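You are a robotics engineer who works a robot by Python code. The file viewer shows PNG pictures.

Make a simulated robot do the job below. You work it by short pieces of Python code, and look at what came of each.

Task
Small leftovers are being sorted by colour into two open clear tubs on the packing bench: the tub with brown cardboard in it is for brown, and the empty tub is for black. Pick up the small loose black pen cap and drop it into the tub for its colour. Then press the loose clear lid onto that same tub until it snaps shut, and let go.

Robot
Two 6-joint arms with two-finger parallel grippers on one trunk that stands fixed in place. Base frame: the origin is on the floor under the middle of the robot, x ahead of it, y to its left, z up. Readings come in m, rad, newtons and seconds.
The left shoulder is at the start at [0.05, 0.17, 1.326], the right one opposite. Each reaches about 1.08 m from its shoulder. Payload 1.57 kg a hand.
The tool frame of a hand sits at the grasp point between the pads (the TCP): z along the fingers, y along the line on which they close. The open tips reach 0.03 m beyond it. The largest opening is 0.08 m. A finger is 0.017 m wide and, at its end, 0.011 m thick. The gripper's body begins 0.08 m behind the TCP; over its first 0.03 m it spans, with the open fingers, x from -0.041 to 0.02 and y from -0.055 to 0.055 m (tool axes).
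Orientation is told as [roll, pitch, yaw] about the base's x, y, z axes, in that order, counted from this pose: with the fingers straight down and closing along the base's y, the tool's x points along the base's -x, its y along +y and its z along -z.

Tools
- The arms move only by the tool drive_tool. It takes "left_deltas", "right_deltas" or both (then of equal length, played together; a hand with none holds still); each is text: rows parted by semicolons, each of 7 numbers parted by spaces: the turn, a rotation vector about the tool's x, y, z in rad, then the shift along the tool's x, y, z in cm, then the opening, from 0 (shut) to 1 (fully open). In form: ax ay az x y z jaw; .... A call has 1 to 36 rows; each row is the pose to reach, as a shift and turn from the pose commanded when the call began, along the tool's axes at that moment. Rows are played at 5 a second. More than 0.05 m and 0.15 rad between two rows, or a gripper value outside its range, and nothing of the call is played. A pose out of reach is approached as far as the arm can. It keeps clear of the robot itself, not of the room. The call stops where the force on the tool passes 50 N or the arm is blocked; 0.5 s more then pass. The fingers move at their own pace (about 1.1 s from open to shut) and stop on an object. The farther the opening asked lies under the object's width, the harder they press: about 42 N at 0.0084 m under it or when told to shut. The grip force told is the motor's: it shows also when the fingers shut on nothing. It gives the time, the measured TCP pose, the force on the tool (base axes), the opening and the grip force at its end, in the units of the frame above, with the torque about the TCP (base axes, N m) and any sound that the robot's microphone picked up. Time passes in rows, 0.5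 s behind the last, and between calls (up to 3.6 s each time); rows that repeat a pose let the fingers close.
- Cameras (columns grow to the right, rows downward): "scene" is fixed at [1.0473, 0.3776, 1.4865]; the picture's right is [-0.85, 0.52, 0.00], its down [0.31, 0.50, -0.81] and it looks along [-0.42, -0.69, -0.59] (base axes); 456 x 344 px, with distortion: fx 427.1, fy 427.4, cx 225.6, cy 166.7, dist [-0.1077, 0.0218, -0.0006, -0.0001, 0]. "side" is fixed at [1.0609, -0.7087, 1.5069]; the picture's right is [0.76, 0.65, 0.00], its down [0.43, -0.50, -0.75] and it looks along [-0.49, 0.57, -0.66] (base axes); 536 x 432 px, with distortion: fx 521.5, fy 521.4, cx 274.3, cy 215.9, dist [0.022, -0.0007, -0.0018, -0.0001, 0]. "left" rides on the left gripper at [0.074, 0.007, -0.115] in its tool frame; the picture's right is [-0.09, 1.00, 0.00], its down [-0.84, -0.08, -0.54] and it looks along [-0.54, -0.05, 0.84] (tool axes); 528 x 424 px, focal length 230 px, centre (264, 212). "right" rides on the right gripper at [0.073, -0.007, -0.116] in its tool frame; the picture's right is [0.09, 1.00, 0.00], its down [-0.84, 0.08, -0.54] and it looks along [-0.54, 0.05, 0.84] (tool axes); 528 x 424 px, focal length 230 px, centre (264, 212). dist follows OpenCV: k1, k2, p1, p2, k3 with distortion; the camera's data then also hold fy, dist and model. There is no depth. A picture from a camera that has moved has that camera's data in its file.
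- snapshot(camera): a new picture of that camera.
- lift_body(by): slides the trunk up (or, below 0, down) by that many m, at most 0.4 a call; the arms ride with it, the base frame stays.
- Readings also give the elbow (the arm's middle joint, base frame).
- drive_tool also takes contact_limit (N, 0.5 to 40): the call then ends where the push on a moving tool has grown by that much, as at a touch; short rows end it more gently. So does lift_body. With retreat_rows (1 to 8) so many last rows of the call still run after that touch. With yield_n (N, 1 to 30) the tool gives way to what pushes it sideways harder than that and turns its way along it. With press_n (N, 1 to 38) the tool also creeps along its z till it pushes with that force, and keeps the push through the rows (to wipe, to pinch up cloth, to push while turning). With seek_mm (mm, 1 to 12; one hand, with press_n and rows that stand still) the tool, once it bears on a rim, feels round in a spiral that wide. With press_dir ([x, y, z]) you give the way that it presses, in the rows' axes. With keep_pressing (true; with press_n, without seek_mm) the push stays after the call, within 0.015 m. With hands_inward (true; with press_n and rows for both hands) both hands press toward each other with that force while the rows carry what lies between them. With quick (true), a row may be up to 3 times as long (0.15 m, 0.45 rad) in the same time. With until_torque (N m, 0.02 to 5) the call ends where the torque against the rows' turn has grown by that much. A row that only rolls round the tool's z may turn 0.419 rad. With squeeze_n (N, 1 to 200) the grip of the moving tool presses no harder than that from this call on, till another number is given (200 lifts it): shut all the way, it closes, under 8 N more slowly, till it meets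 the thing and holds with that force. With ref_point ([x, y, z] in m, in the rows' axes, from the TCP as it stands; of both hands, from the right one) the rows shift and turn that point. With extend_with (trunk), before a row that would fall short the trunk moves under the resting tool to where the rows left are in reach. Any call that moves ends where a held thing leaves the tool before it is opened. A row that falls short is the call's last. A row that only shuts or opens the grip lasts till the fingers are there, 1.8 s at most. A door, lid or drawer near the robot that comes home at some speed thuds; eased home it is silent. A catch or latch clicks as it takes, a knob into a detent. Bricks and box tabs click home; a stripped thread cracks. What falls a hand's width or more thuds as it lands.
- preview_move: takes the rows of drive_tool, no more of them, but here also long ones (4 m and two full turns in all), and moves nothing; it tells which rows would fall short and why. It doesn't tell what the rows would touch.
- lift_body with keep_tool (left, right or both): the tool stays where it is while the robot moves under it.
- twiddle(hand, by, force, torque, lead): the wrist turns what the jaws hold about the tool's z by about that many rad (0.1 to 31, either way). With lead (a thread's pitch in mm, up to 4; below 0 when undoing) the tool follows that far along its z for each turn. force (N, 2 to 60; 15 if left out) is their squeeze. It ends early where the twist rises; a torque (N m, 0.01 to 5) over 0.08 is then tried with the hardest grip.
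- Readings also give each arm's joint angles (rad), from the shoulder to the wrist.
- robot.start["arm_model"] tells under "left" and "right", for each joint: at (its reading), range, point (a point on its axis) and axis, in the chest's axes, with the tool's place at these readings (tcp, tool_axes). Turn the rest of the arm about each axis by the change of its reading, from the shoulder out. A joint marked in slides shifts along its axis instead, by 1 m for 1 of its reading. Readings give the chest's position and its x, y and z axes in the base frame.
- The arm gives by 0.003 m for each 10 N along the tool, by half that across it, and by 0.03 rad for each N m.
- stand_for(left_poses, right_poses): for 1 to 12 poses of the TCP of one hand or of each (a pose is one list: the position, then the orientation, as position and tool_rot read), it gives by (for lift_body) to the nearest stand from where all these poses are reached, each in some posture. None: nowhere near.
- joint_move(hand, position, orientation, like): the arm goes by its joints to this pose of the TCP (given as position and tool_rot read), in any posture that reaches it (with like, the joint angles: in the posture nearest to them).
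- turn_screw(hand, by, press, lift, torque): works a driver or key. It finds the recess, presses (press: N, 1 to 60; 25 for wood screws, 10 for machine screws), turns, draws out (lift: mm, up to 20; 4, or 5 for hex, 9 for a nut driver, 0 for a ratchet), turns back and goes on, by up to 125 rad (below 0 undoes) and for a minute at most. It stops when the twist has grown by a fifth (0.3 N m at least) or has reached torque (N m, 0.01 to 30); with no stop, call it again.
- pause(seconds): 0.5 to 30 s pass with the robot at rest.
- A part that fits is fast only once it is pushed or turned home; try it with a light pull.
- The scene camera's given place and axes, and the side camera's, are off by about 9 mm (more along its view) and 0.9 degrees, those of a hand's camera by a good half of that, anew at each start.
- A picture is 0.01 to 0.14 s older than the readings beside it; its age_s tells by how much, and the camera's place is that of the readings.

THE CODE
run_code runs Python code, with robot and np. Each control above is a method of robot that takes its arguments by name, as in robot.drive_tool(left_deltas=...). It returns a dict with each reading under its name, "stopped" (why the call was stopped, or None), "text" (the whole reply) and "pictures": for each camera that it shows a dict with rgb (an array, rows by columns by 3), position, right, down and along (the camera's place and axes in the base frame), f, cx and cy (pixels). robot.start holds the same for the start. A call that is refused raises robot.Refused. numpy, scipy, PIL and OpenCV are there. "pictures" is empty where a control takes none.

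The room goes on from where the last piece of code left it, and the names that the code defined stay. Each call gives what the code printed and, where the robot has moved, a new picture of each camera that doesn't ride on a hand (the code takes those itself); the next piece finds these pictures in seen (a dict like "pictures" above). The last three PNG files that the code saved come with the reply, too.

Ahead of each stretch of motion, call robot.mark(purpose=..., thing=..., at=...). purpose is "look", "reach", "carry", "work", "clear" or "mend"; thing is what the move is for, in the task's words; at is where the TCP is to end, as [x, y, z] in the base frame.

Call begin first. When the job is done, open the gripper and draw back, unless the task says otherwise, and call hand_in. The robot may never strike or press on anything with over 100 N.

Request:
begin()

```text
The code runs in /workdir/runs/start0.
time_s: 0.0
left_position: [0.7942, 0.1698, 1.1043]
left_tool_rot: [-0.001, 0.002, 0.0]
left_wrist_force: [-0.4, 0.3, 0.5]
left_ft_torque: [-0.01, 0.0, -0.03]
left_grip_width: 0.0798
left_grasp_force: 0.1
left_joint angles: [0.0, 0.0, 0.162, 0.18, 0.0, -1.571, 0.0]
left_elbow: [0.6942, 0.1686, 1.3253]
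right_position: [0.5819, -0.5276, 1.104]
right_tool_rot: [0.001, -0.001, 0.0]
right_wrist_force: [-0.6, 0.6, -0.4]
right_ft_torque: [-0.02, 0.01, 0.01]
right_grip_width: 0.0802
right_grasp_force: 0.0
right_joint angles: [0.592, 0.0, 0.12, 0.12, 0.0, -1.569, -0.592]
right_elbow: [0.4977, -0.4709, 1.3276]
trunk travel left (down, up): [-0.831, 0.139]
chest position: [0.0011, -0.0014, 1.3246]
chest axes: [[1.0, 0.0, -0.0007], [0.0, 1.0, 0.0005], [0.0007, -0.0005, 1.0]]
at 0 s; pictures: scene, side
```

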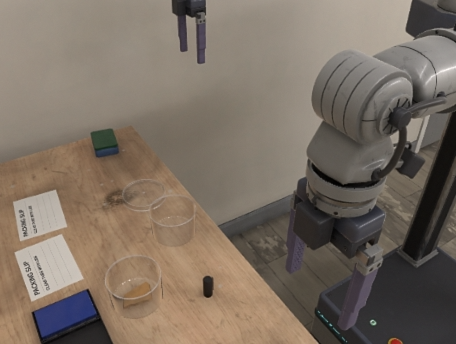

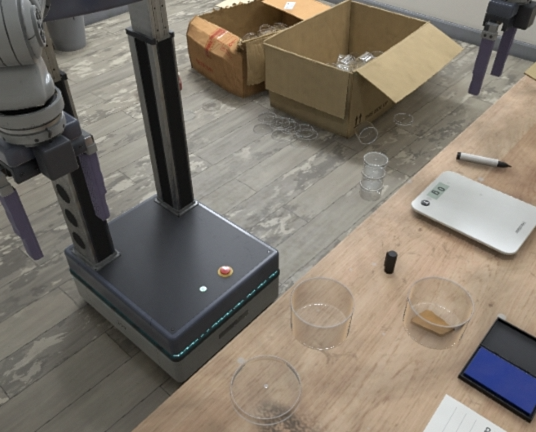

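```python
import cv2, json
from PIL import Image
print(robot.start.keys())
print(robot.start['arm_model'])
P=robot.start['pictures']
for k,v in P.items():
    print(k,{a:b for a,b in v.items() if a!='rgb'})
def sv(name,rgb,box=None,s=3):
    im=Image.fromarray(np.asarray(rgb).astype(np.uint8))
    if box: im=im.crop(box)
    im=im.resize((int(im.width*s),int(im.height*s)),Image.LANCZOS); im.save(name)
L=robot.snapshot(camera='left'); R=robot.snapshot(camera='right')
print(L['text']);print(L['pictures'].keys())
sv('l.png',L['pictures']['left']['rgb'],s=2); sv('r.png',R['pictures']['right']['rgb'],s=2)
sv('side.png',P['side']['rgb'],(200,220,500,432),4)
```

```text
dict_keys(['stopped', 'text', 'time_s', 'left_position', 'left_tool_rot', 'left_wrist_force', 'left_ft_torque', 'left_grip_width', 'left_grasp_force', 'left_joint angles', 'left_elbow', 'right_position', 'right_tool_rot', 'right_wrist_force', 'right_ft_torque', 'right_grip_width', 'right_grasp_force', 'right_joint angles', 'right_elbow', 'trunk travel left (down, up)', 'chest position', 'chest axes', 'pictures', 'arm_model'])
{'left': {'at': [0.0, 0.0, 0.16214, 0.18029, 0.0, -1.57097, 0.0], 'range': [[-1.8675, 1.8675], [0.0, 0.0], [0.0, 0.24435], [0.0, 0.24435], [-2.86234, 2.86234], [-2.00713, 2.00713], [-3.00197, 3.00197]], 'point': [[0.0492, 0.1706, -0.1094], [0.0491, 0.1707, 0.0006], [0.4913, 0.1707, 0.0009], [0.6917, 0.1707, 0.0011], [0.6917, 0.1707, 0.0011], [0.7917, 0.1707, 0.0011], [0.7917, 0.1706, -0.0639]], 'axis': [[-0.0007, 0.0005, 1.0], [0.0, 0.0, 0.0], [1.0, 0.0, 0.0007], [1.0, 0.0, 0.0007], [-1.0, 0.0, -0.0007], [0.0, -1.0, 0.0004], [-0.0006, 0.0004, 1.0]], 'slides': [False, False, True, True, False, False, False], 'tcp': [0.7918, 0.1706, -0.2189], 'tool_axes': [[-1.0, 0.0, -0.0006], [0.0, 1.0, -0.0004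], [0.0006, -0.0004, -1.0]]}, 'right': {'at': [0.59184, 0.0, 0.12025, 0.12025, 0.00087, -1.5694, -0.59236], 'range': [[-1.8675, 1.8675], [0.0, 0.0], [0.0, 0.24435], [0.0, 0.24435], [-2.86234, 2.86234], [-2.00713, 2.00713], [-3.00197, 3.00197]], 'point': [[0.0492, -0.1694, -0.1092], [0.0491, -0.1693, 0.0008], [0.3813, -0.3927, 0.0011], [0.4977, -0.4709, 0.0012], [0.4977, -0.4709, 0.0012], [0.5807, -0.5267, 0.0013], [0.5808, -0.5267, -0.0637]], 'axis': [[0.0007, -0.0005, -1.0], [0.0, 0.0, 0.0], [0.8299, -0.5579, 0.0008], [0.8299, -0.5579, 0.0008], [0.8299, -0.5579, 0.0008], [-0.5579, -0.8299, -0.0008], [0.0023, -0.0006, -1.0]], 'slides': [False, False, True, True, False, False, False], 'tcp': [0.5812, -0.5268, -0.2187], 'tool_axes': [[-1.0, -0.0006, -0.0023], [-0.0006, 1.0, -0.0006], [0.0023, -0.0006, -1.0]]}}
scene {'position': array([1.0473, 0.3776, 1.4865]), 'right': array([-0.8514,  0.5245,  0.    ]), 'down': array([ 0.3094,  0.5022, -0.8075]), 'along': array([-0.4235, -0.6875, -0.5899]), 'f': 427.1, 'cx': 225.6, 'cy': 166.7, 'fy': 427.4, 'dist': array([-1.077e-01,  2.180e-02, -6.000e-04, -1.000e-04,  0.000e+00]), 'model': 'radial', 'age_s': 0.106}
right {'position': array([ 0.51  , -0.5348,  1.2205]), 'right': array([-0.093 ,  0.9957, -0.0011]), 'down': array([0.8361, 0.0788, 0.543 ]), 'along': array([ 0.5406,  0.0496, -0.8398]), 'f': 229.7, 'cx': 264.0, 'cy': 212.0, 'age_s': 0.031}
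left {'position': array([0.7199, 0.1763, 1.2192]), 'right': array([9.200e-02, 9.957e-01, 4.000e-04]), 'down': array([ 0.8381, -0.0776,  0.5399]), 'along': array([ 0.5377, -0.0494, -0.8417]), 'f': 229.7, 'cx': 264.0, 'cy': 212.0, 'age_s': 0.041}
side {'position': array([ 1.0609, -0.7087,  1.5069]), 'right': array([0.76, 0.65, 0.  ]), 'down': array([ 0.4307, -0.5036, -0.7489]), 'along': array([-0.4868,  0.5691, -0.6627]), 'f': 521.5, 'cx': 274.3, 'cy': 215.9, 'fy': 521.4, 'dist': array([ 0.022 , -0.0007, -0.0018, -0.0001,  0.    ]), 'model': 'radial', 'age_s': 0.069}
taken
dict_keys(['left'])
at 0 s; pictures: l.png, r.png, side.png
```

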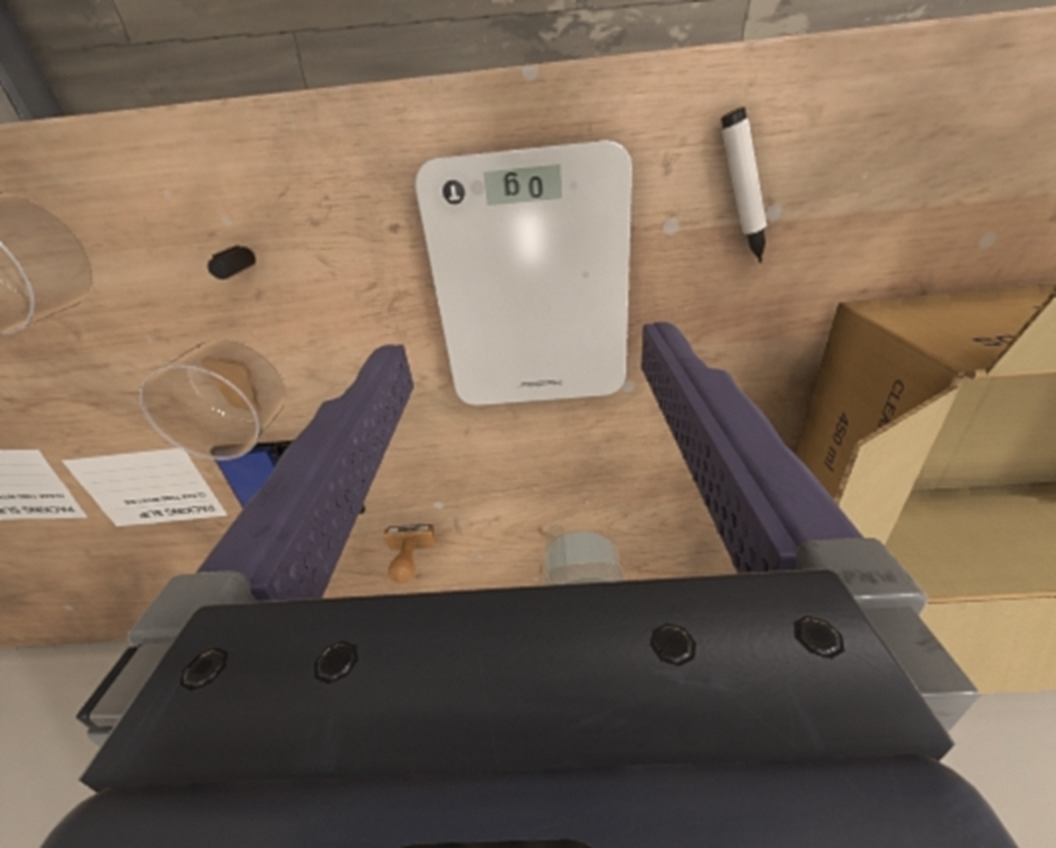

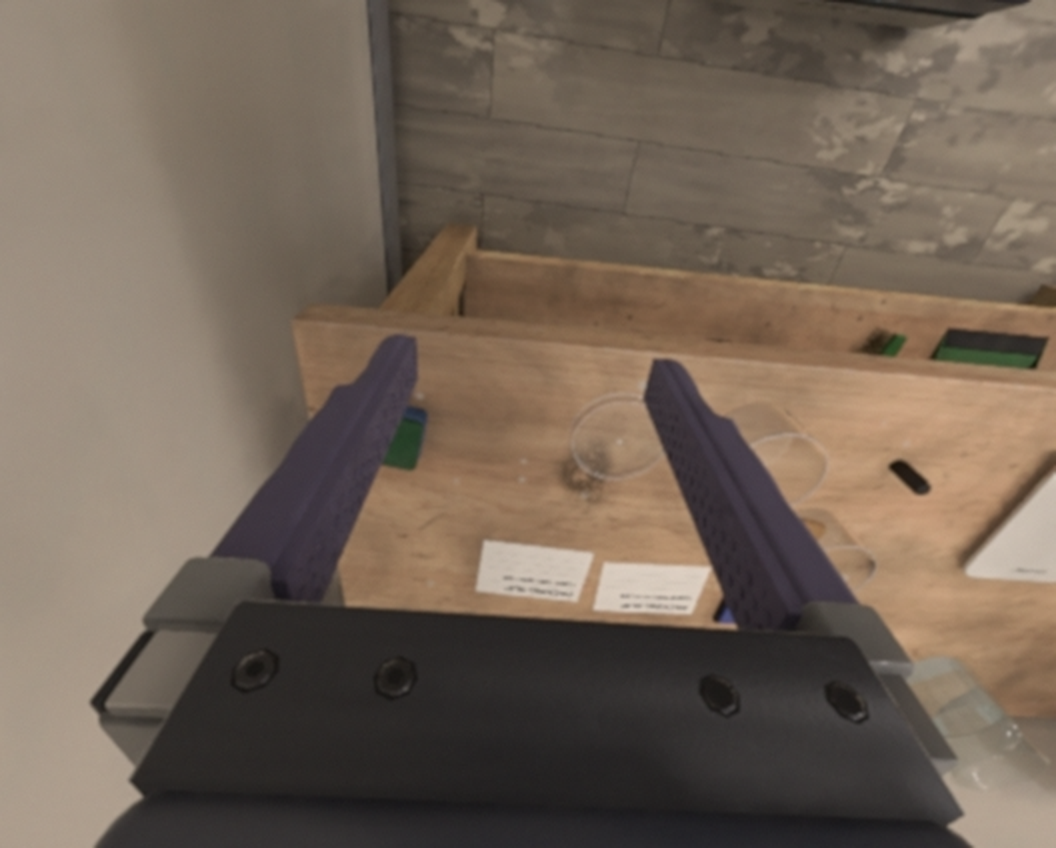

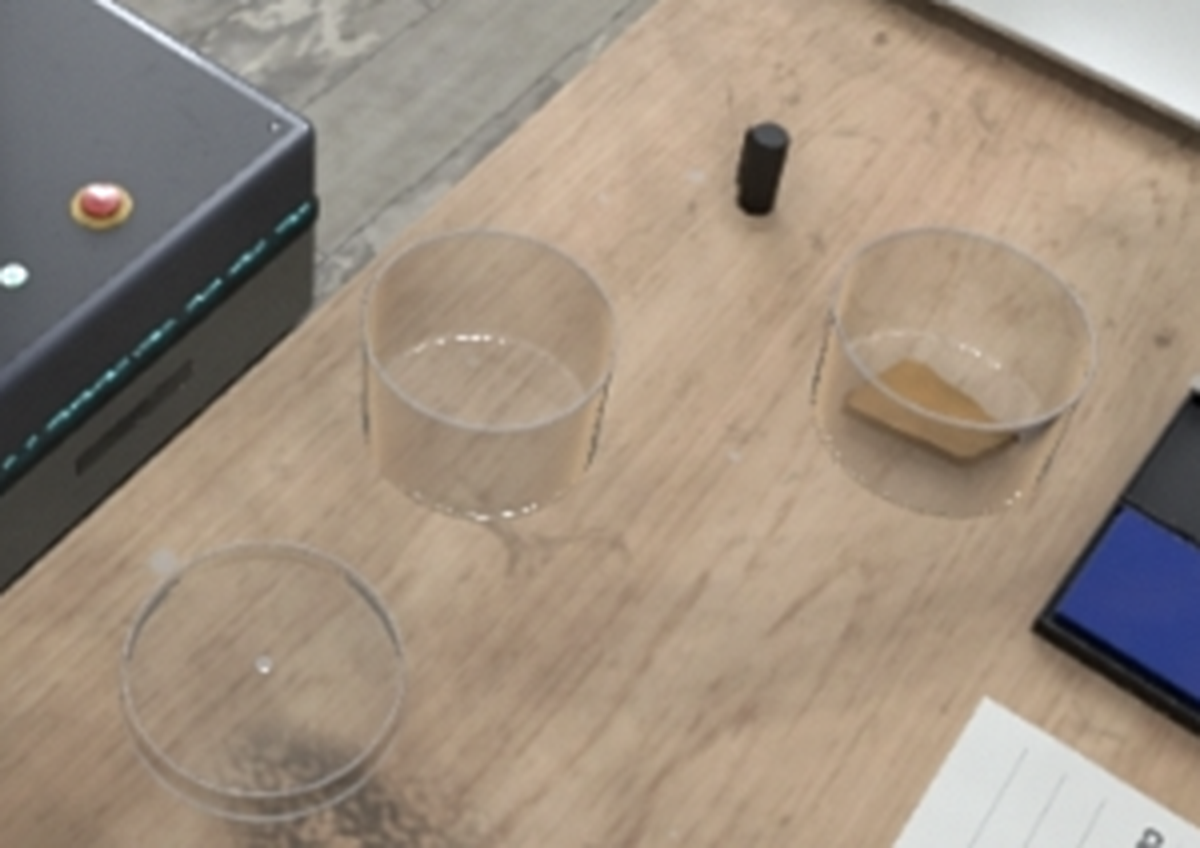

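```python
def avg(cam,n=8):
    ims=[robot.snapshot(camera=cam)['pictures'][cam] for i in range(n)]
    d=dict(ims[0]); d['rgb']=np.mean([i['rgb'].astype(float) for i in ims],0); return d
A={c:avg(c) for c in ['scene','side','left','right']}
sv('a.png',A['scene']['rgb'],(90,160,240,330),6)
sv('b.png',A['left']['rgb'],(0,80,170,250),6)
sv('c.png',A['right']['rgb'],(270,180,490,310),5)
```

```text
at 0 s; pictures: a.png, b.png, c.png
```

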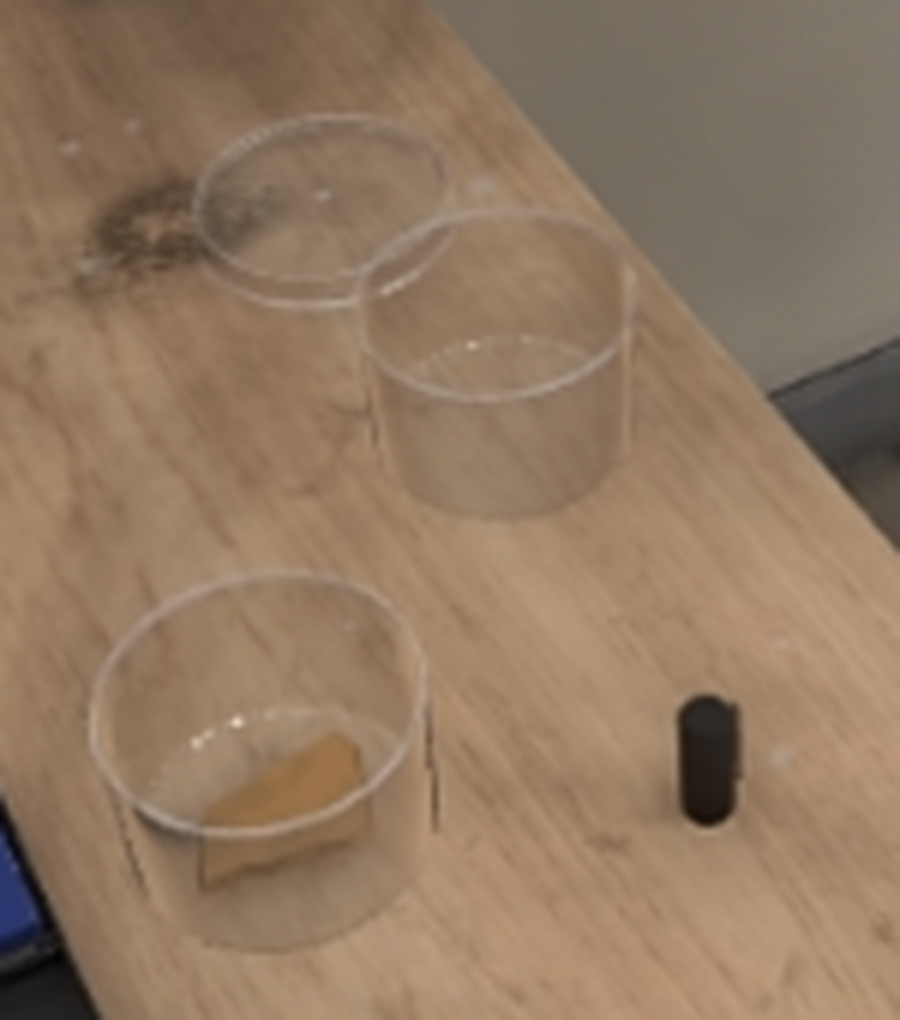

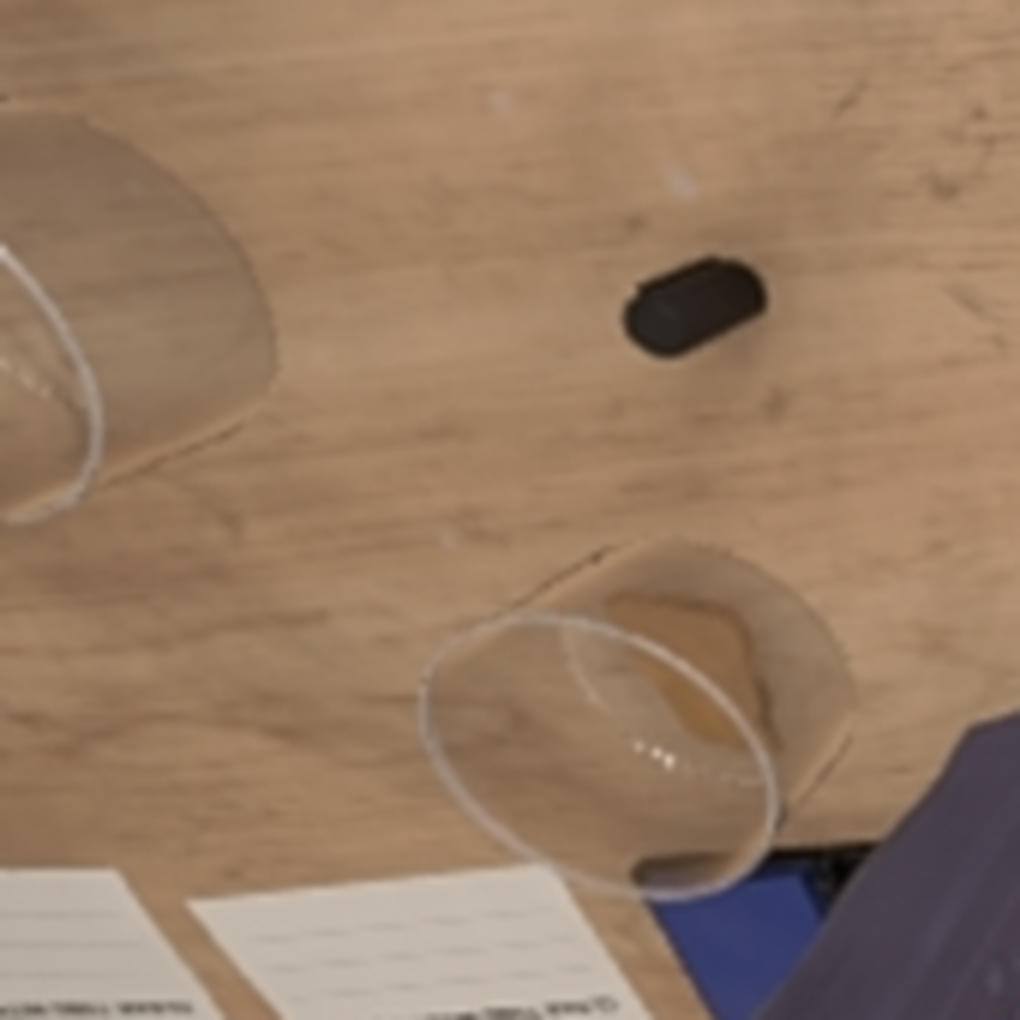

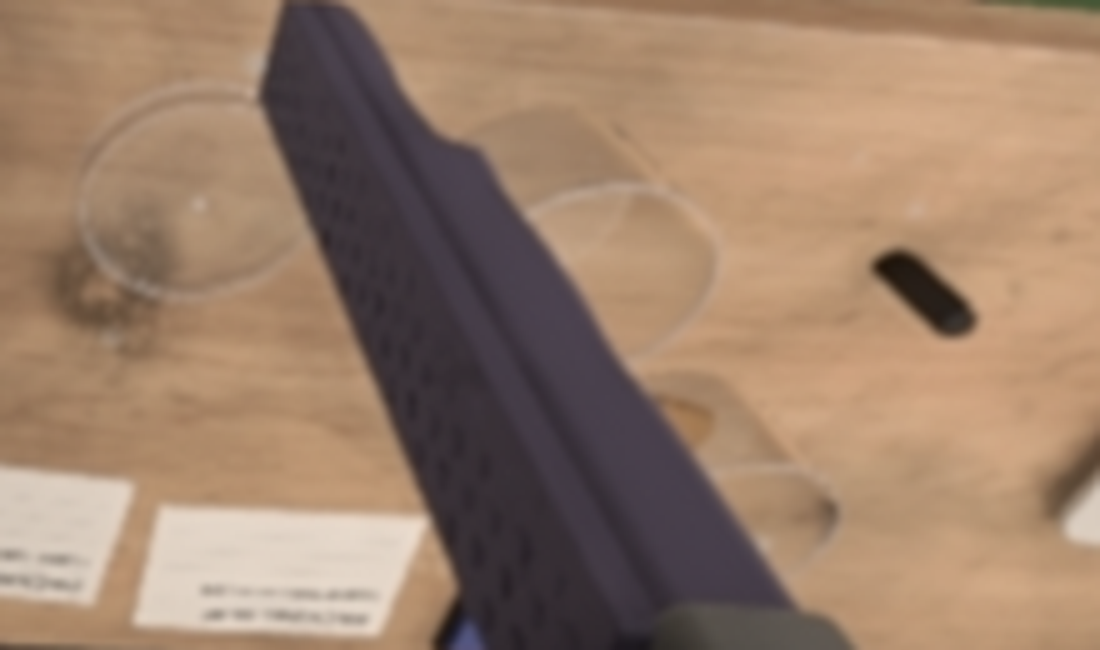

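```python
from scipy.optimize import least_squares
from scipy.spatial.transform import Rotation as Rot
def proj(c,X):
    X=np.atleast_2d(X)-c['position']
    x=X@c['right']/(X@c['along']); y=X@c['down']/(X@c['along'])
    if 'dist' in c:
        k1,k2,p1,p2,k3=c['dist']; r2=x*x+y*y; s=1+k1*r2+k2*r2**2+k3*r2**3
        x,y=x*s+2*p1*x*y+p2*(r2+2*x*x), y*s+p1*(r2+2*y*y)+2*p2*x*y
    return np.stack([c['f']*x+c['cx'],c.get('fy',c['f'])*y+c['cy']],1)
def ray(c,uv):
    K=np.array([[c['f'],0,c['cx']],[0,c.get('fy',c['f']),c['cy']],[0,0,1]])
    x,y=cv2.undistortPoints(np.array([[uv]],float),K,np.array(c.get('dist',np.zeros(5)),float))[0,0]
    d=x*c['right']+y*c['down']+c['along']; return d/np.linalg.norm(d)
def onz(c,uv,z):
    d=ray(c,uv); return c['position']+d*(z-c['position'][2])/d[2]
def tri(obs):
    M=np.zeros((3,3));b=np.zeros(3)
    for c,uv in obs:
        d=ray(c,uv);Q=np.eye(3)-np.outer(d,d);M+=Q;b+=Q@c['position']
    X=np.linalg.solve(M,b); return X,[np.round(proj(c,X)[0]-uv,1) for c,uv in obs]
def px(o,s): return lambda u,v: np.array([o[0]+u/s-0.5,o[1]+v/s-0.5])
sc=px((90,160),6); le=px((0,80),6); ri=px((270,180),5); si=px((200,220),4); l2=px((0,0),2); r2=px((0,0),2)
pts={
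'captop':{'scene':sc(707,714),'left':le(660,323),'right':ri(955,320),'side':si(768,136)},
'capbot':{'scene':sc(708,808),'left':le(732,292),'right':ri(896,266),'side':si(756,202)},
'lidnub':{'scene':sc(323,196),'right':ri(199,204),'side':si(264,664)},
'spot1':{'scene':sc(782,756),'left':le(682,185),'right':ri(918,209),'side':si(696,177)},
'spot2':{'scene':sc(783,645),'left':le(500,100),'right':ri(858,158),'side':si(604,198)},
'spot3':{'scene':sc(482,185),'side':si(163,563)},
'spot4':{'left':le(449,540),'side':si(735,456),'scene':sc(349,625)},
'slipc':{'left':le(187,902),'right':ri(160,507),'side':si(987,696)},
'tubrim':{'scene':sc(495,304),'side':si(490,329)},
'brim':{'scene':sc(259,703),'side':si(964,328),'left':le(598,755)},
}
for k,o in pts.items(): print(k,*tri([(A[c],uv) for c,uv in o.items()]))
sv('a.png',A['scene']['rgb'],s=3)
sv('b.png',A['side']['rgb'],s=2.5)
```

```text
captop [ 0.79608757 -0.08228058  0.84080061] [array([3.9, 0.5]), array([-0.1,  4.4]), array([0. , 0.3]), array([-1.2,  1.4])]
capbot [ 0.79752568 -0.08152933  0.79977606] [array([ 3.7, -1.2]), array([1.7, 4.1]), array([-0.9, -0.1]), array([-0.6,  0.7])]
lidnub [ 0.78929623 -0.41224189  0.81745744] [array([3.2, 0.4]), array([-0.6,  3. ]), array([-0.7,  2.5])]
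spot1 [ 0.76737018 -0.08572642  0.79862808] [array([ 3.4, -0.1]), array([0.6, 4. ]), array([-0.4,  0.3]), array([-1.1,  0.8])]
spot2 [ 0.74284629 -0.12579049  0.79932869] [array([ 3.3, -0. ]), array([0.8, 4.8]), array([0.3, 0.1]), array([-1.3,  1.1])]
spot3 [ 0.73017428 -0.39927587  0.81072832] [array([ 0.9, -0.7]), array([1.2, 1.4])]
spot4 [ 0.8655701  -0.21023825  0.79948379] [array([0.3, 4.5]), array([-0.8,  2.2]), array([4.6, 0.2])]
slipc [ 0.97959561 -0.34026701  0.84065772] [array([0.4, 7.5]), array([21.8, 10.6]), array([-37.3,  33. ])]
tubrim [ 0.78326763 -0.26742669  0.87013444] [array([ 1. , -0.8]), array([1.2, 1.3])]
brim [ 0.91767182 -0.14471645  0.860584  ] [array([ 4.8, -0.5]), array([-1.7,  2.5]), array([1.5, 5.1])]
at 0 s; pictures: a.png, b.png
```

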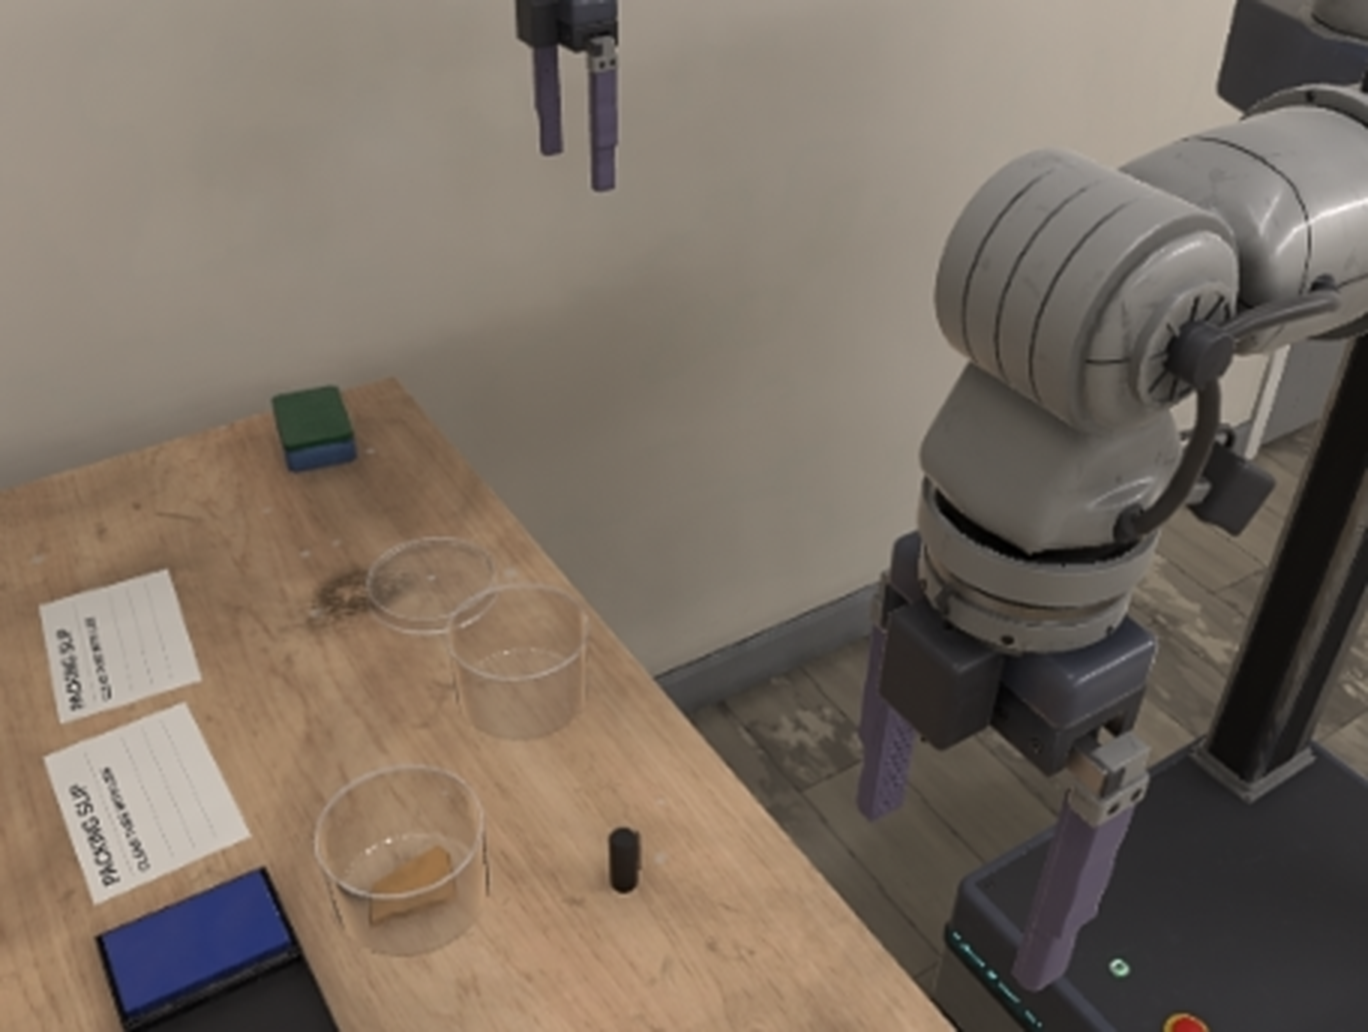

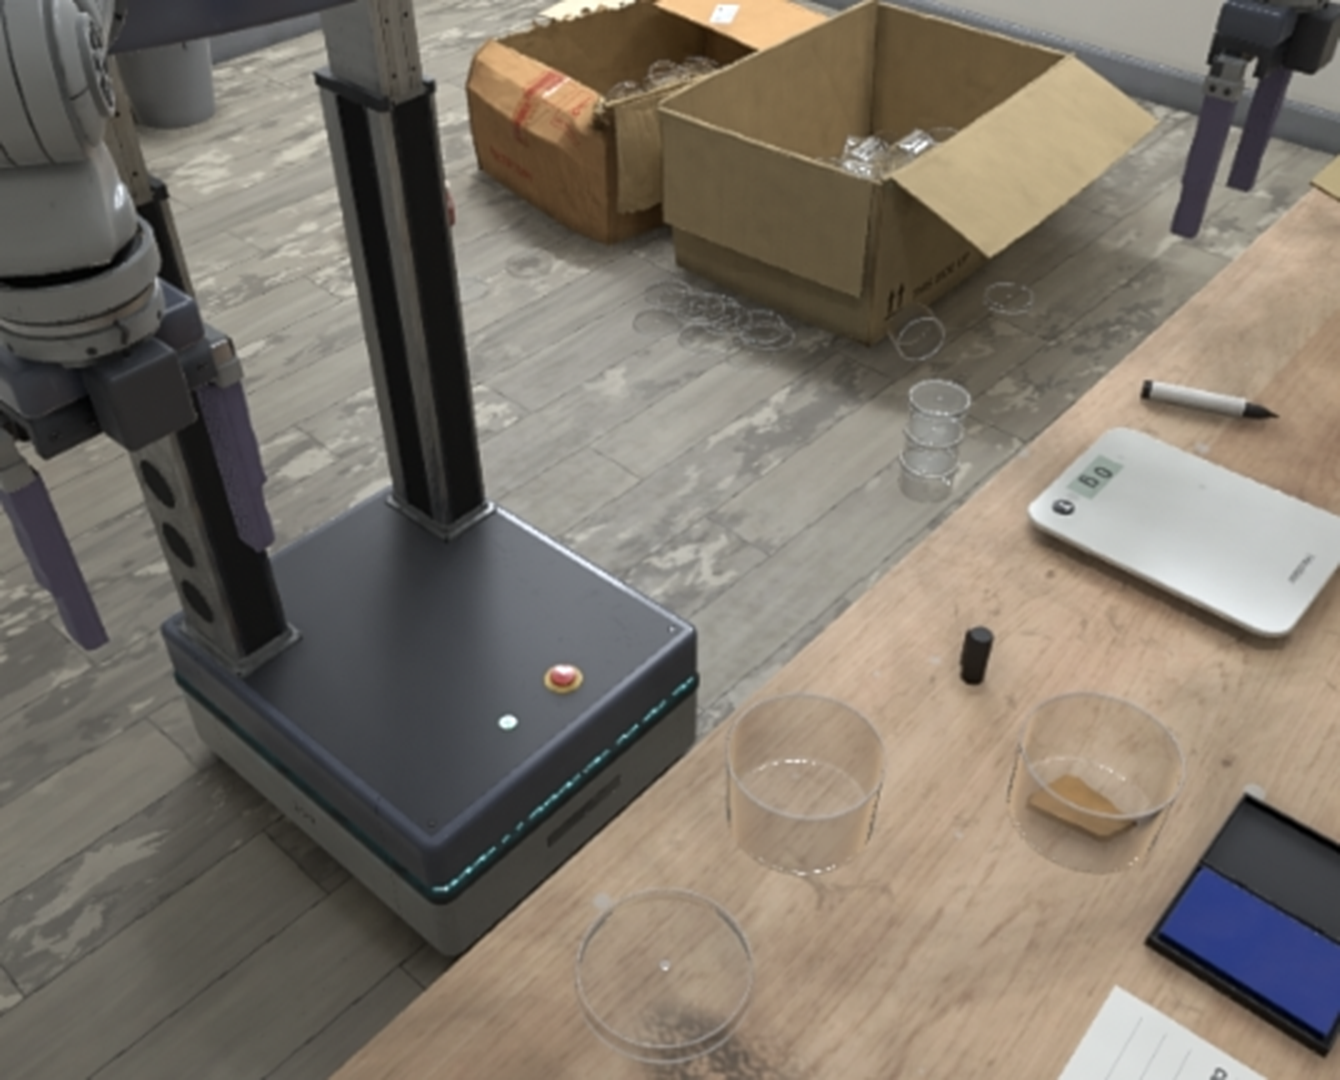

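```python
R0=np.diag([-1.,1,-1])
def Rm(rpy): return Rot.from_euler('xyz',rpy).as_matrix()@R0
def rpy(R): return Rot.from_matrix(R@R0.T).as_euler('xyz')
def rows(p0,Rc,path):
    out=[]
    for p,R,j in path:
        rv=Rot.from_matrix(Rc.T@R).as_rotvec(); d=Rc.T@(np.array(p)-p0)*100
        out.append(' '.join('%.4f'%v for v in [*rv,*d,j]))
    return '; '.join(out)
S=robot.start
pl=np.array(S['left_position']);Rl=Rm(S['left_tool_rot'])
for dz in [-0.02,-0.05,-0.1,-0.25]:
    r=robot.preview_move(left_deltas=rows(pl,Rl,[(pl+[0,-0.25,dz],Rl,1)]))
    print(dz,r['text'])
for c,f,pp,z in [('side',si,[(124,669),(406,669),(264,541),(264,797)],0.815),('side',si,[(364,329),(618,329),(488,229),(492,429)],0.866),
                ('scene',sc,[(194,205),(449,188),(325,116),(320,282)],0.815),('scene',sc,[(358,312),(632,294),(495,210),(495,399)],0.866)]:
    Q=np.array([onz(A[c],f(*p),z) for p in pp]); print(c,Q.mean(0),np.linalg.norm(Q[0]-Q[1]),np.linalg.norm(Q[2]-Q[3]))
print([onz(A['left'],l2(*p),0.8) for p in [(0,125),(1056,8)]])
```

```text
-0.02 left hand would fall short: row 1 (row 1: the arm can't take that pose from this posture; short by 0.22 m and 0.0 rad; no clear posture reaches the last pose from here; with extend_with the robot looks for a place from which the rows are in reach)
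-0.05 left hand would fall short: row 1 (row 1: the arm can't take that pose from this posture; short by 0.245 m and 0.0 rad; the last pose is in reach with the trunk moved by -0.05 m; with extend_with the robot looks for a place from which the rows are in reach)
-0.1 left hand would fall short: row 1 (row 1: the arm can't take that pose from this posture; short by 0.267 m and 0.0 rad; the last pose is in reach with the trunk moved by -0.1 m; with extend_with the robot looks for a place from which the rows are in reach)
-0.25 left hand would fall short: row 1 (row 1: the arm can't take that pose from this posture; short by 0.353 m and 0.0 rad; the last pose is in reach with the trunk moved by -0.25 m; with extend_with the robot looks for a place from which the rows are in reach)
side [ 0.78692622 -0.40791739  0.815     ] 0.10289248023374052 0.10293284797507687
side [ 0.77793157 -0.26280156  0.866     ] 0.0992314392917143 0.09979950173117293
scene [ 0.79486587 -0.42098435  0.815     ] 0.10485293820212305 0.10813508279997817
scene [ 0.78387775 -0.27167543  0.866     ] 0.09888981413367491 0.10239701195301179
[array([ 0.67936031, -0.22554804,  0.8       ]), array([0.68289859, 0.54258239, 0.8       ])]
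at 0 s; pictures: scene, side
```

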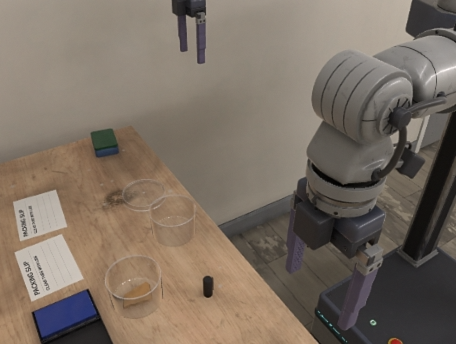

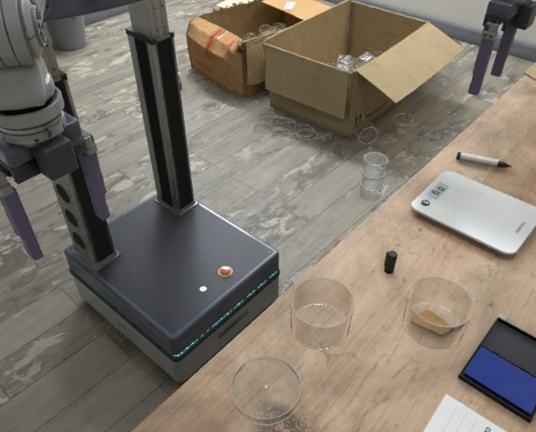

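```python
for d in [[0,-0.25,0],[0,-0.04,0],[0,0,-0.003],[0,0,-0.006],[0,0,-0.01],[0,0,-0.02],[0,0,-0.04],[0,0,0.02]]:
    r=robot.preview_move(left_deltas=rows(pl,Rl,[(pl+d,Rl,1)]))
    print(d,r['text'])
print(r.keys())
def Rin(u,th):
    # u: outward unit vector (from the lid's middle to the hand); tool x outward, fingers lean inward by th
    u=np.array([u[0],u[1],0.]);u/=np.linalg.norm(u)
    z=-np.sin(th)*u+np.array([0,0,-np.cos(th)]); x=np.cos(th)*u+np.array([0,0,-np.sin(th)])
    return np.stack([x,np.cross(z,x),z],1)
for C in [np.array([0.789,-0.412,0.835]),np.array([0.782,-0.267,0.9])]:
  for ang in [0,10,20]:
    for th in [0,5,10,15,20]:
        u=np.array([-np.sin(np.radians(ang)),np.cos(np.radians(ang)),0]);t=np.radians(th)
        d=0.05+0.03*np.sin(t)
        try:
            r=robot.stand_for(left_poses=[[*(C+u*d),*rpy(Rin(u,t))]],right_poses=[[*(C-u*d),*rpy(Rin(-u,t))]])
            w=C+u*(d+0.22*np.sin(t))
            print(C,ang,th,round(np.hypot(w[0]-0.05,w[1]-0.17),3),r['text'])
        except Exception as e: print(ang,th,e)
```

```text
[0, -0.25, 0] every row is in reach
[0, -0.04, 0] every row is in reach
[0, 0, -0.003] every row is in reach
[0, 0, -0.006] left hand would fall short: row 1 (row 1: the arm can't take that pose from this posture; short by 0.006 m and 0.0 rad; no clear posture reaches the last pose from here; with extend_with the robot looks for a place from which the rows are in reach)
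[0, 0, -0.01] left hand would fall short: row 1 (row 1: the arm can't take that pose from this posture; short by 0.01 m and 0.0 rad; no clear posture reaches the last pose from here; with extend_with the robot looks for a place from which the rows are in reach)
[0, 0, -0.02] left hand would fall short: row 1 (row 1: the arm can't take that pose from this posture; short by 0.02 m and 0.0 rad; no clear posture reaches the last pose from here; with extend_with the robot looks for a place from which the rows are in reach)
[0, 0, -0.04] left hand would fall short: row 1 (row 1: the arm can't take that pose from this posture; short by 0.039 m and 0.0 rad; no clear posture reaches the last pose from here; with extend_with the robot looks for a place from which the rows are in reach)
[0, 0, 0.02] left hand would fall short: row 1 (row 1: the arm can't take that pose from this posture; short by 0.02 m and 0.0 rad; no clear posture reaches the last pose from here; with extend_with the robot looks for a place from which the rows are in reach)
dict_keys(['stopped', 'text', 'left hand would fall short', 'pictures'])
[ 0.789 -0.412  0.835] 0 0 0.911 by: None
[ 0.789 -0.412  0.835] 0 5 0.898 by: None
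[ 0.789 -0.412  0.835] 0 10 0.886 by: None
[ 0.789 -0.412  0.835] 0 15 0.874 by: None
[ 0.789 -0.412  0.835] 0 20 0.863 by: None
[ 0.789 -0.412  0.835] 10 0 0.904 by: None
[ 0.789 -0.412  0.835] 10 5 0.888 by: None
[ 0.789 -0.412  0.835] 10 10 0.873 by: None
[ 0.789 -0.412  0.835] 10 15 0.859 by: None
[ 0.789 -0.412  0.835] 10 20 0.844 by: None
[ 0.789 -0.412  0.835] 20 0 0.899 by: None
[ 0.789 -0.412  0.835] 20 5 0.88 by: None
[ 0.789 -0.412  0.835] 20 10 0.863 by: None
[ 0.789 -0.412  0.835] 20 15 0.845 by: None
[ 0.789 -0.412  0.835] 20 20 0.829 by: None
[ 0.782 -0.267  0.9  ] 0 0 0.828 by: None
[ 0.782 -0.267  0.9  ] 0 5 0.818 by: None
[ 0.782 -0.267  0.9  ] 0 10 0.809 by: None
[ 0.782 -0.267  0.9  ] 0 15 0.8 by: None
[ 0.782 -0.267  0.9  ] 0 20 0.792 by: None
[ 0.782 -0.267  0.9  ] 10 0 0.821 by: None
[ 0.782 -0.267  0.9  ] 10 5 0.807 by: None
[ 0.782 -0.267  0.9  ] 10 10 0.795 by: None
[ 0.782 -0.267  0.9  ] 10 15 0.782 by: None
[ 0.782 -0.267  0.9  ] 10 20 0.771 by: None
[ 0.782 -0.267  0.9  ] 20 0 0.814 by: None
[ 0.782 -0.267  0.9  ] 20 5 0.798 by: None
[ 0.782 -0.267  0.9  ] 20 10 0.782 by: None
[ 0.782 -0.267  0.9  ] 20 15 0.767 by: None
[ 0.782 -0.267  0.9  ] 20 20 0.752 by: None
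at 0 s; pictures: scene, side
```

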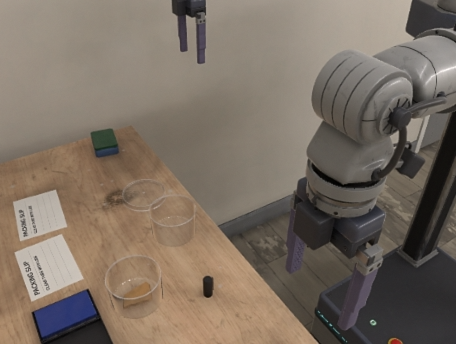

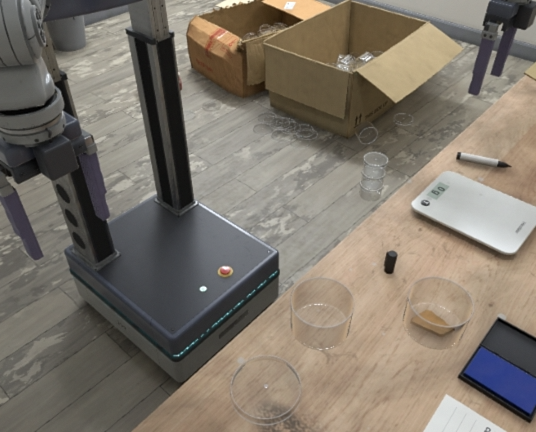

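```python
pr=np.array(S['right_position']);Rr=Rm(S['right_tool_rot'])
for C0 in [np.array([0.789,-0.412,0]),np.array([0.782,-0.267,0])]:
  for ang in [-20,0,15]:
    for th in [0,10,15,20,30]:
        u=np.array([-np.sin(np.radians(ang)),np.cos(np.radians(ang)),0]);t=np.radians(th)
        C=C0+[0,0,1.3242-0.22*np.cos(t)]
        d=0.05+0.03*np.sin(t)
        a=robot.stand_for(left_poses=[[*(C+u*d),*rpy(Rin(u,t))]])['text']
        b=robot.stand_for(right_poses=[[*(C-u*d),*rpy(Rin(-u,t))]])['text']
        r=robot.preview_move(left_deltas=rows(pl,Rl,[(C+u*d,Rin(u,t),1)]),right_deltas=rows(pr,Rr,[(C-u*d,Rin(-u,t),1)]))
        print(C0[1],ang,th,a,b,r['text'][:330])
```

```text
-0.412 -20 0 by: None by: 0.0 left hand would fall short: row 1 (row 1: joint 2, 3 at its end (1 is at the shoulder); short by 0.091 m and 0.332 rad; no clear posture reaches the last pose from here; with extend_with the robot looks for a place from which the rows are in reach)
-0.412 -20 10 by: None by: 0.0 left hand would fall short: row 1 (row 1: joint 2, 3 at its end (1 is at the shoulder); short by 0.068 m and 0.244 rad; no clear posture reaches the last pose from here; with extend_with the robot looks for a place from which the rows are in reach)
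-0.412 -20 15 by: None by: 0.0 left hand would fall short: row 1 (row 1: joint 2, 3 at its end (1 is at the shoulder); short by 0.059 m and 0.227 rad; no clear posture reaches the last pose from here; with extend_with the robot looks for a place from which the rows are in reach)
-0.412 -20 20 by: None by: 0.0 left hand would fall short: row 1 (row 1: joint 2, 3 at its end (1 is at the shoulder); short by 0.051 m and 0.192 rad; no clear posture reaches the last pose from here; with extend_with the robot looks for a place from which the rows are in reach)
right hand would fall short: row 1 (row 1: the arm can't take that pose from this
-0.412 -20 30 by: None by: 0.0 left hand would fall short: row 1 (row 1: the arm can't take that pose from this posture; short by 0.485 m and 1.833 rad; no clear posture reaches the last pose from here; with extend_with the robot looks for a place from which the rows are in reach)
right hand would fall short: row 1 (row 1: the arm can't take that pose from th
-0.412 0 0 by: None by: 0.0 left hand would fall short: row 1 (row 1: joint 2, 3 at its end (1 is at the shoulder); short by 0.067 m and 0.192 rad; no clear posture reaches the last pose from here; with extend_with the robot looks for a place from which the rows are in reach)
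-0.412 0 10 by: None by: 0.0 left hand would fall short: row 1 (row 1: joint 2, 3 at its end (1 is at the shoulder); short by 0.02 m and 0.052 rad; no clear posture reaches the last pose from here; with extend_with the robot looks for a place from which the rows are in reach)
-0.412 0 15 by: None by: None every row is in reach
-0.412 0 20 by: None by: None right hand would fall short: row 1 (row 1: the arm can't take that pose from this posture; short by 0.155 m and 1.152 rad; another posture of the arm reaches the last pose; with extend_with the robot looks for a place from which the rows are in reach)
-0.412 0 30 by: None by: None left hand would fall short: row 1 (row 1: the arm can't take that pose from this posture; short by 0.483 m and 1.518 rad; another posture of the arm reaches the last pose; with extend_with the robot looks for a place from which the rows are in reach)
right hand would fall short: row 1 (row 1: the arm can't take that pose from th
-0.412 15 0 by: None by: 0.0 left hand would fall short: row 1 (row 1: joint 2, 3 at its end (1 is at the shoulder); short by 0.048 m and 0.122 rad; no clear posture reaches the last pose from here; with extend_with the robot looks for a place from which the rows are in reach)
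-0.412 15 10 by: None by: None every row is in reach
-0.412 15 15 by: None by: None every row is in reach
-0.412 15 20 by: None by: None every row is in reach
-0.412 15 30 by: 0.0 by: None left hand would fall short: row 1 (row 1: the arm can't take that pose from this posture; short by 0.49 m and 1.326 rad; another posture of the arm reaches the last pose; with extend_with the robot looks for a place from which the rows are in reach)
right hand would fall short: row 1 (row 1: the arm can't take that pose from thi
-0.267 -20 0 by: None by: 0.0 every row is in reach
-0.267 -20 10 by: None by: 0.0 every row is in reach
-0.267 -20 15 by: None by: 0.0 every row is in reach
-0.267 -20 20 by: None by: 0.0 right hand would fall short: row 1 (row 1: the arm can't take that pose from this posture; short by 0.199 m and 0.925 rad; another posture of the arm reaches the last pose; with extend_with the robot looks for a place from which the rows are in reach)
-0.267 -20 30 by: None by: 0.0 left hand would fall short: row 1 (row 1: the arm can't take that pose from this posture; short by 0.351 m and 1.833 rad; another posture of the arm reaches the last pose; with extend_with the robot looks for a place from which the rows are in reach)
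right hand would fall short: row 1 (row 1: the arm can't take that pose from th
-0.267 0 0 by: None by: 0.0 every row is in reach
-0.267 0 10 by: 0.0 by: 0.0 every row is in reach
-0.267 0 15 by: 0.0 by: 0.0 every row is in reach
-0.267 0 20 by: 0.0 by: 0.0 right hand would fall short: row 1 (row 1: the arm can't take that pose from this posture; short by 0.197 m and 1.117 rad; another posture of the arm reaches the last pose; with extend_with the robot looks for a place from which the rows are in reach)
-0.267 0 30 by: 0.0 by: 0.0 left hand would fall short: row 1 (row 1: the arm can't take that pose from this posture; short by 0.351 m and 1.536 rad; another posture of the arm reaches the last pose; with extend_with the robot looks for a place from which the rows are in reach)
right hand would fall short: row 1 (row 1: the arm can't take that pose from th
-0.267 15 0 by: None by: 0.0 every row is in reach
-0.267 15 10 by: 0.0 by: 0.0 every row is in reach
-0.267 15 15 by: 0.0 by: 0.0 every row is in reach
-0.267 15 20 by: 0.0 by: 0.0 every row is in reach
-0.267 15 30 by: 0.0 by: None left hand would fall short: row 1 (row 1: the arm can't take that pose from this posture; short by 0.348 m and 1.292 rad; another posture of the arm reaches the last pose; with extend_with the robot looks for a place from which the rows are in reach)
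right hand would fall short: row 1 (row 1: the arm can't take that pose from th
at 0 s; pictures: scene, side
```

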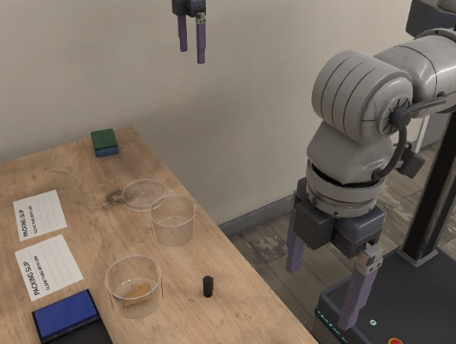

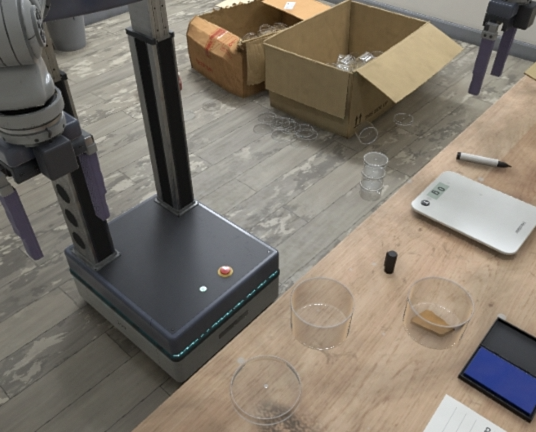

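```python
from scipy.spatial.transform import Slerp
np.set_printoptions(precision=4,suppress=True)
LOG=[]; VIEWS=[]
def keepview(cam,r,tag,n=6):
    d=avg(cam,n); d['cam']=cam; d['tag']=tag
    if cam in('left','right'):
        d['tp']=np.array(r[cam+'_position']); d['tR']=Rm(r[cam+'_tool_rot']); d['w']=r[cam+'_grip_width']
    VIEWS.append(d); return d
for c in A:
    A[c]['cam']=c;A[c]['tag']='start'
    if c in('left','right'): A[c]['tp']=np.array(S[c+'_position']);A[c]['tR']=Rm(S[c+'_tool_rot']);A[c]['w']=S[c+'_grip_width']
    VIEWS.append(A[c])
def ease(n): 
    t=np.arange(1,n+1)/n; return t*t*(3-2*t)
LW=0.22
def seg(p0,Ra,j0,p1,Rb,j1,n):
    # level path: height follows from the lean, as the arm has no joint for height
    sl=Slerp([0,1],Rot.from_matrix([Ra,Rb])); out=[]
    zw=p0[2]-LW*Ra[2,2]
    for s in ease(n):
        R=sl(min(s,1)).as_matrix(); p=np.array([*((1-s)*np.array(p0[:2])+s*np.array(p1[:2])),zw+LW*R[2,2]])
        out.append((p,R,j0+(j1-j0)*s))
    return out
def st(r,h): return np.array(r[h+'_position']),Rm(r[h+'_tool_rot'])
cap=np.array([0.796,-0.082])
robot.mark(purpose='reach',thing='black pen cap',at=[0.796,-0.082,0.842])
Rg=Rm([0,0,np.radians(-15)])
r=robot.drive_tool(left_deltas=rows(pl,R0,seg(pl,R0,1,cap,Rg,0.65,10)))
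print(r['text'])
v=keepview('left',r,'overcap'); sv('a.png',v['rgb'],s=2)
keepview('scene',r,'overcap');keepview('side',r,'overcap');LOG.append(('overcap',r))
```

```text
time_s: 3.0
left_position: [0.7948, -0.0818, 1.1039]
left_tool_rot: [0.002, 0.001, -0.261]
left_wrist_force: [0.4, 0.1, 0.4]
left_ft_torque: [0.02, 0.02, 0.0]
left_grip_width: 0.0522
left_grasp_force: 0.1
left_joint angles: [-0.325, 0.0, 0.185, 0.201, -0.002, -1.571, 0.065]
left_elbow: [0.6993, -0.0479, 1.3234]
right_position: [0.5818, -0.5281, 1.1039]
right_tool_rot: [0.002, 0.001, 0.0]
right_wrist_force: [-0.4, 0.3, 0.0]
right_ft_torque: [0.0, -0.01, -0.02]
right_grip_width: 0.0802
right_grasp_force: 0.1
right_joint angles: [0.592, 0.0, 0.12, 0.12, 0.002, -1.571, -0.593]
right_elbow: [0.4977, -0.4709, 1.3276]
left joints allow a turn about the tool's z of: [2.967, -2.793]
trunk travel left (down, up): [-0.831, 0.139]
chest position: [0.0011, -0.0018, 1.3246]
chest axes: [[1.0, 0.0, -0.0007], [0.0, 1.0, 0.0008], [0.0007, -0.0008, 1.0]]
at 3 s; pictures: scene, side, a.png
```

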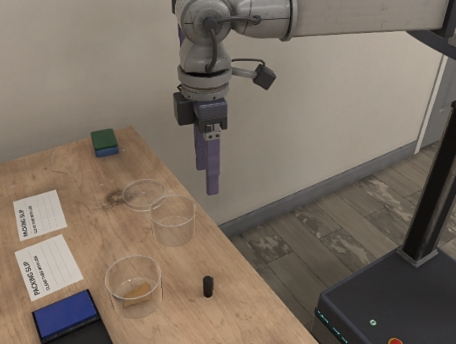

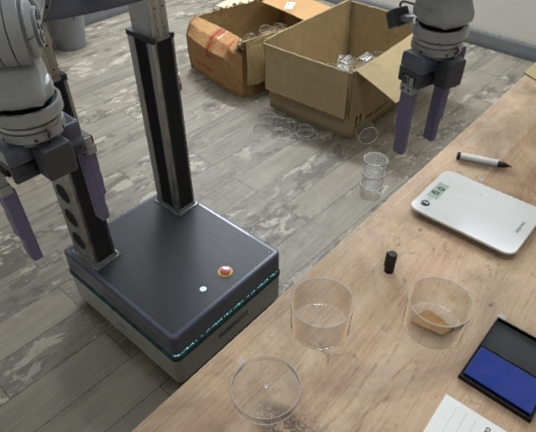

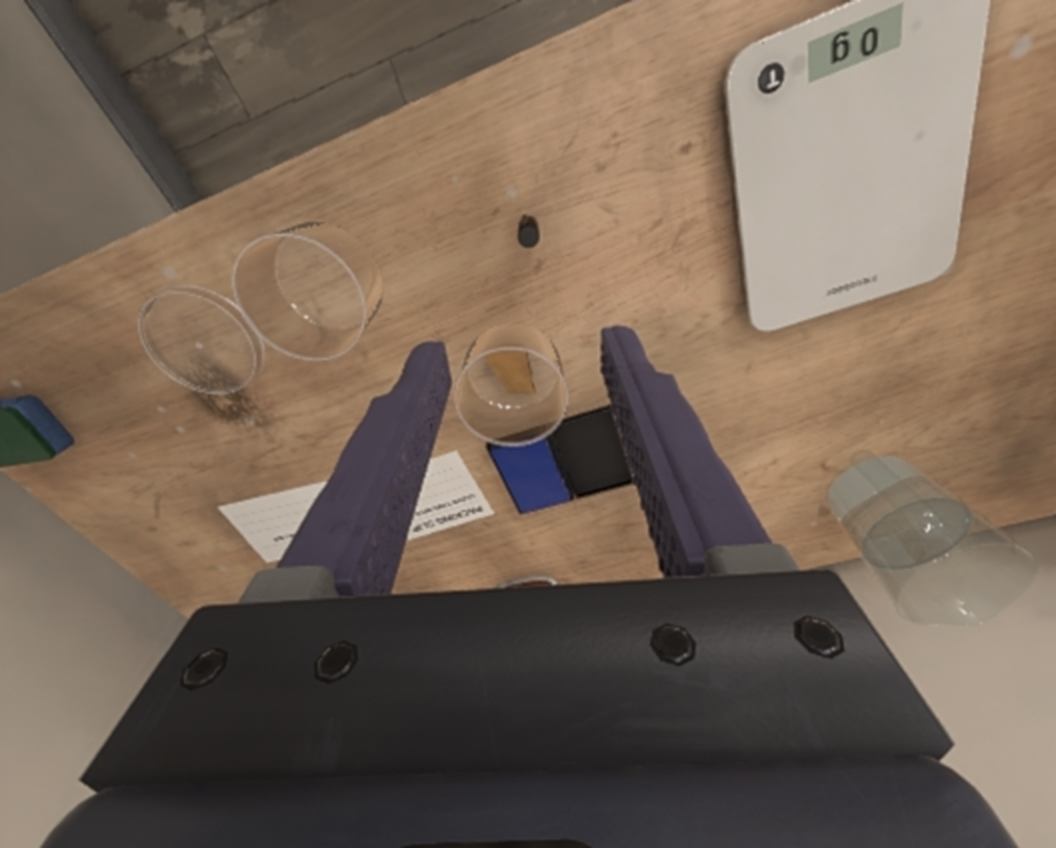

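```python
print(onz(v,l2(528,235),0.841))
r=robot.lift_body(by=-0.2)
print(r['text'])
v=keepview('left',r,'nearcap'); sv('a.png',v['rgb'],s=2)
w=keepview('right',r,'nearcap'); sv('b.png',w['rgb'],s=2)
keepview('scene',r,'nearcap');keepview('side',r,'nearcap');LOG.append(('nearcap',r))
```

```text
[ 0.7908 -0.0784  0.841 ]
time_s: 5.8
left_position: [0.7951, -0.0807, 0.9052]
left_tool_rot: [0.002, 0.001, -0.261]
left_wrist_force: [0.3, -0.3, 0.0]
left_ft_torque: [-0.01, -0.03, 0.02]
left_grip_width: 0.0522
left_grasp_force: 0.1
left_joint angles: [-0.323, 0.0, 0.183, 0.201, -0.002, -1.571, 0.063]
left_elbow: [0.7003, -0.0452, 1.1264]
right_position: [0.5831, -0.5277, 0.9052]
right_tool_rot: [0.002, 0.001, 0.0]
right_wrist_force: [0.6, -0.4, -0.1]
right_ft_torque: [-0.02, -0.02, 0.02]
right_grip_width: 0.0802
right_grasp_force: 0.2
right_joint angles: [0.592, 0.0, 0.12, 0.12, 0.0, -1.571, -0.592]
right_elbow: [0.4975, -0.4684, 1.1241]
trunk travel left (down, up): [-0.631, 0.339]
chest position: [0.0007, -0.0016, 1.1242]
chest axes: [[1.0, 0.0, -0.0006], [0.0, 1.0, 0.0008], [0.0006, -0.0008, 1.0]]
at 6 s; pictures: scene, side, a.png, b.png
```

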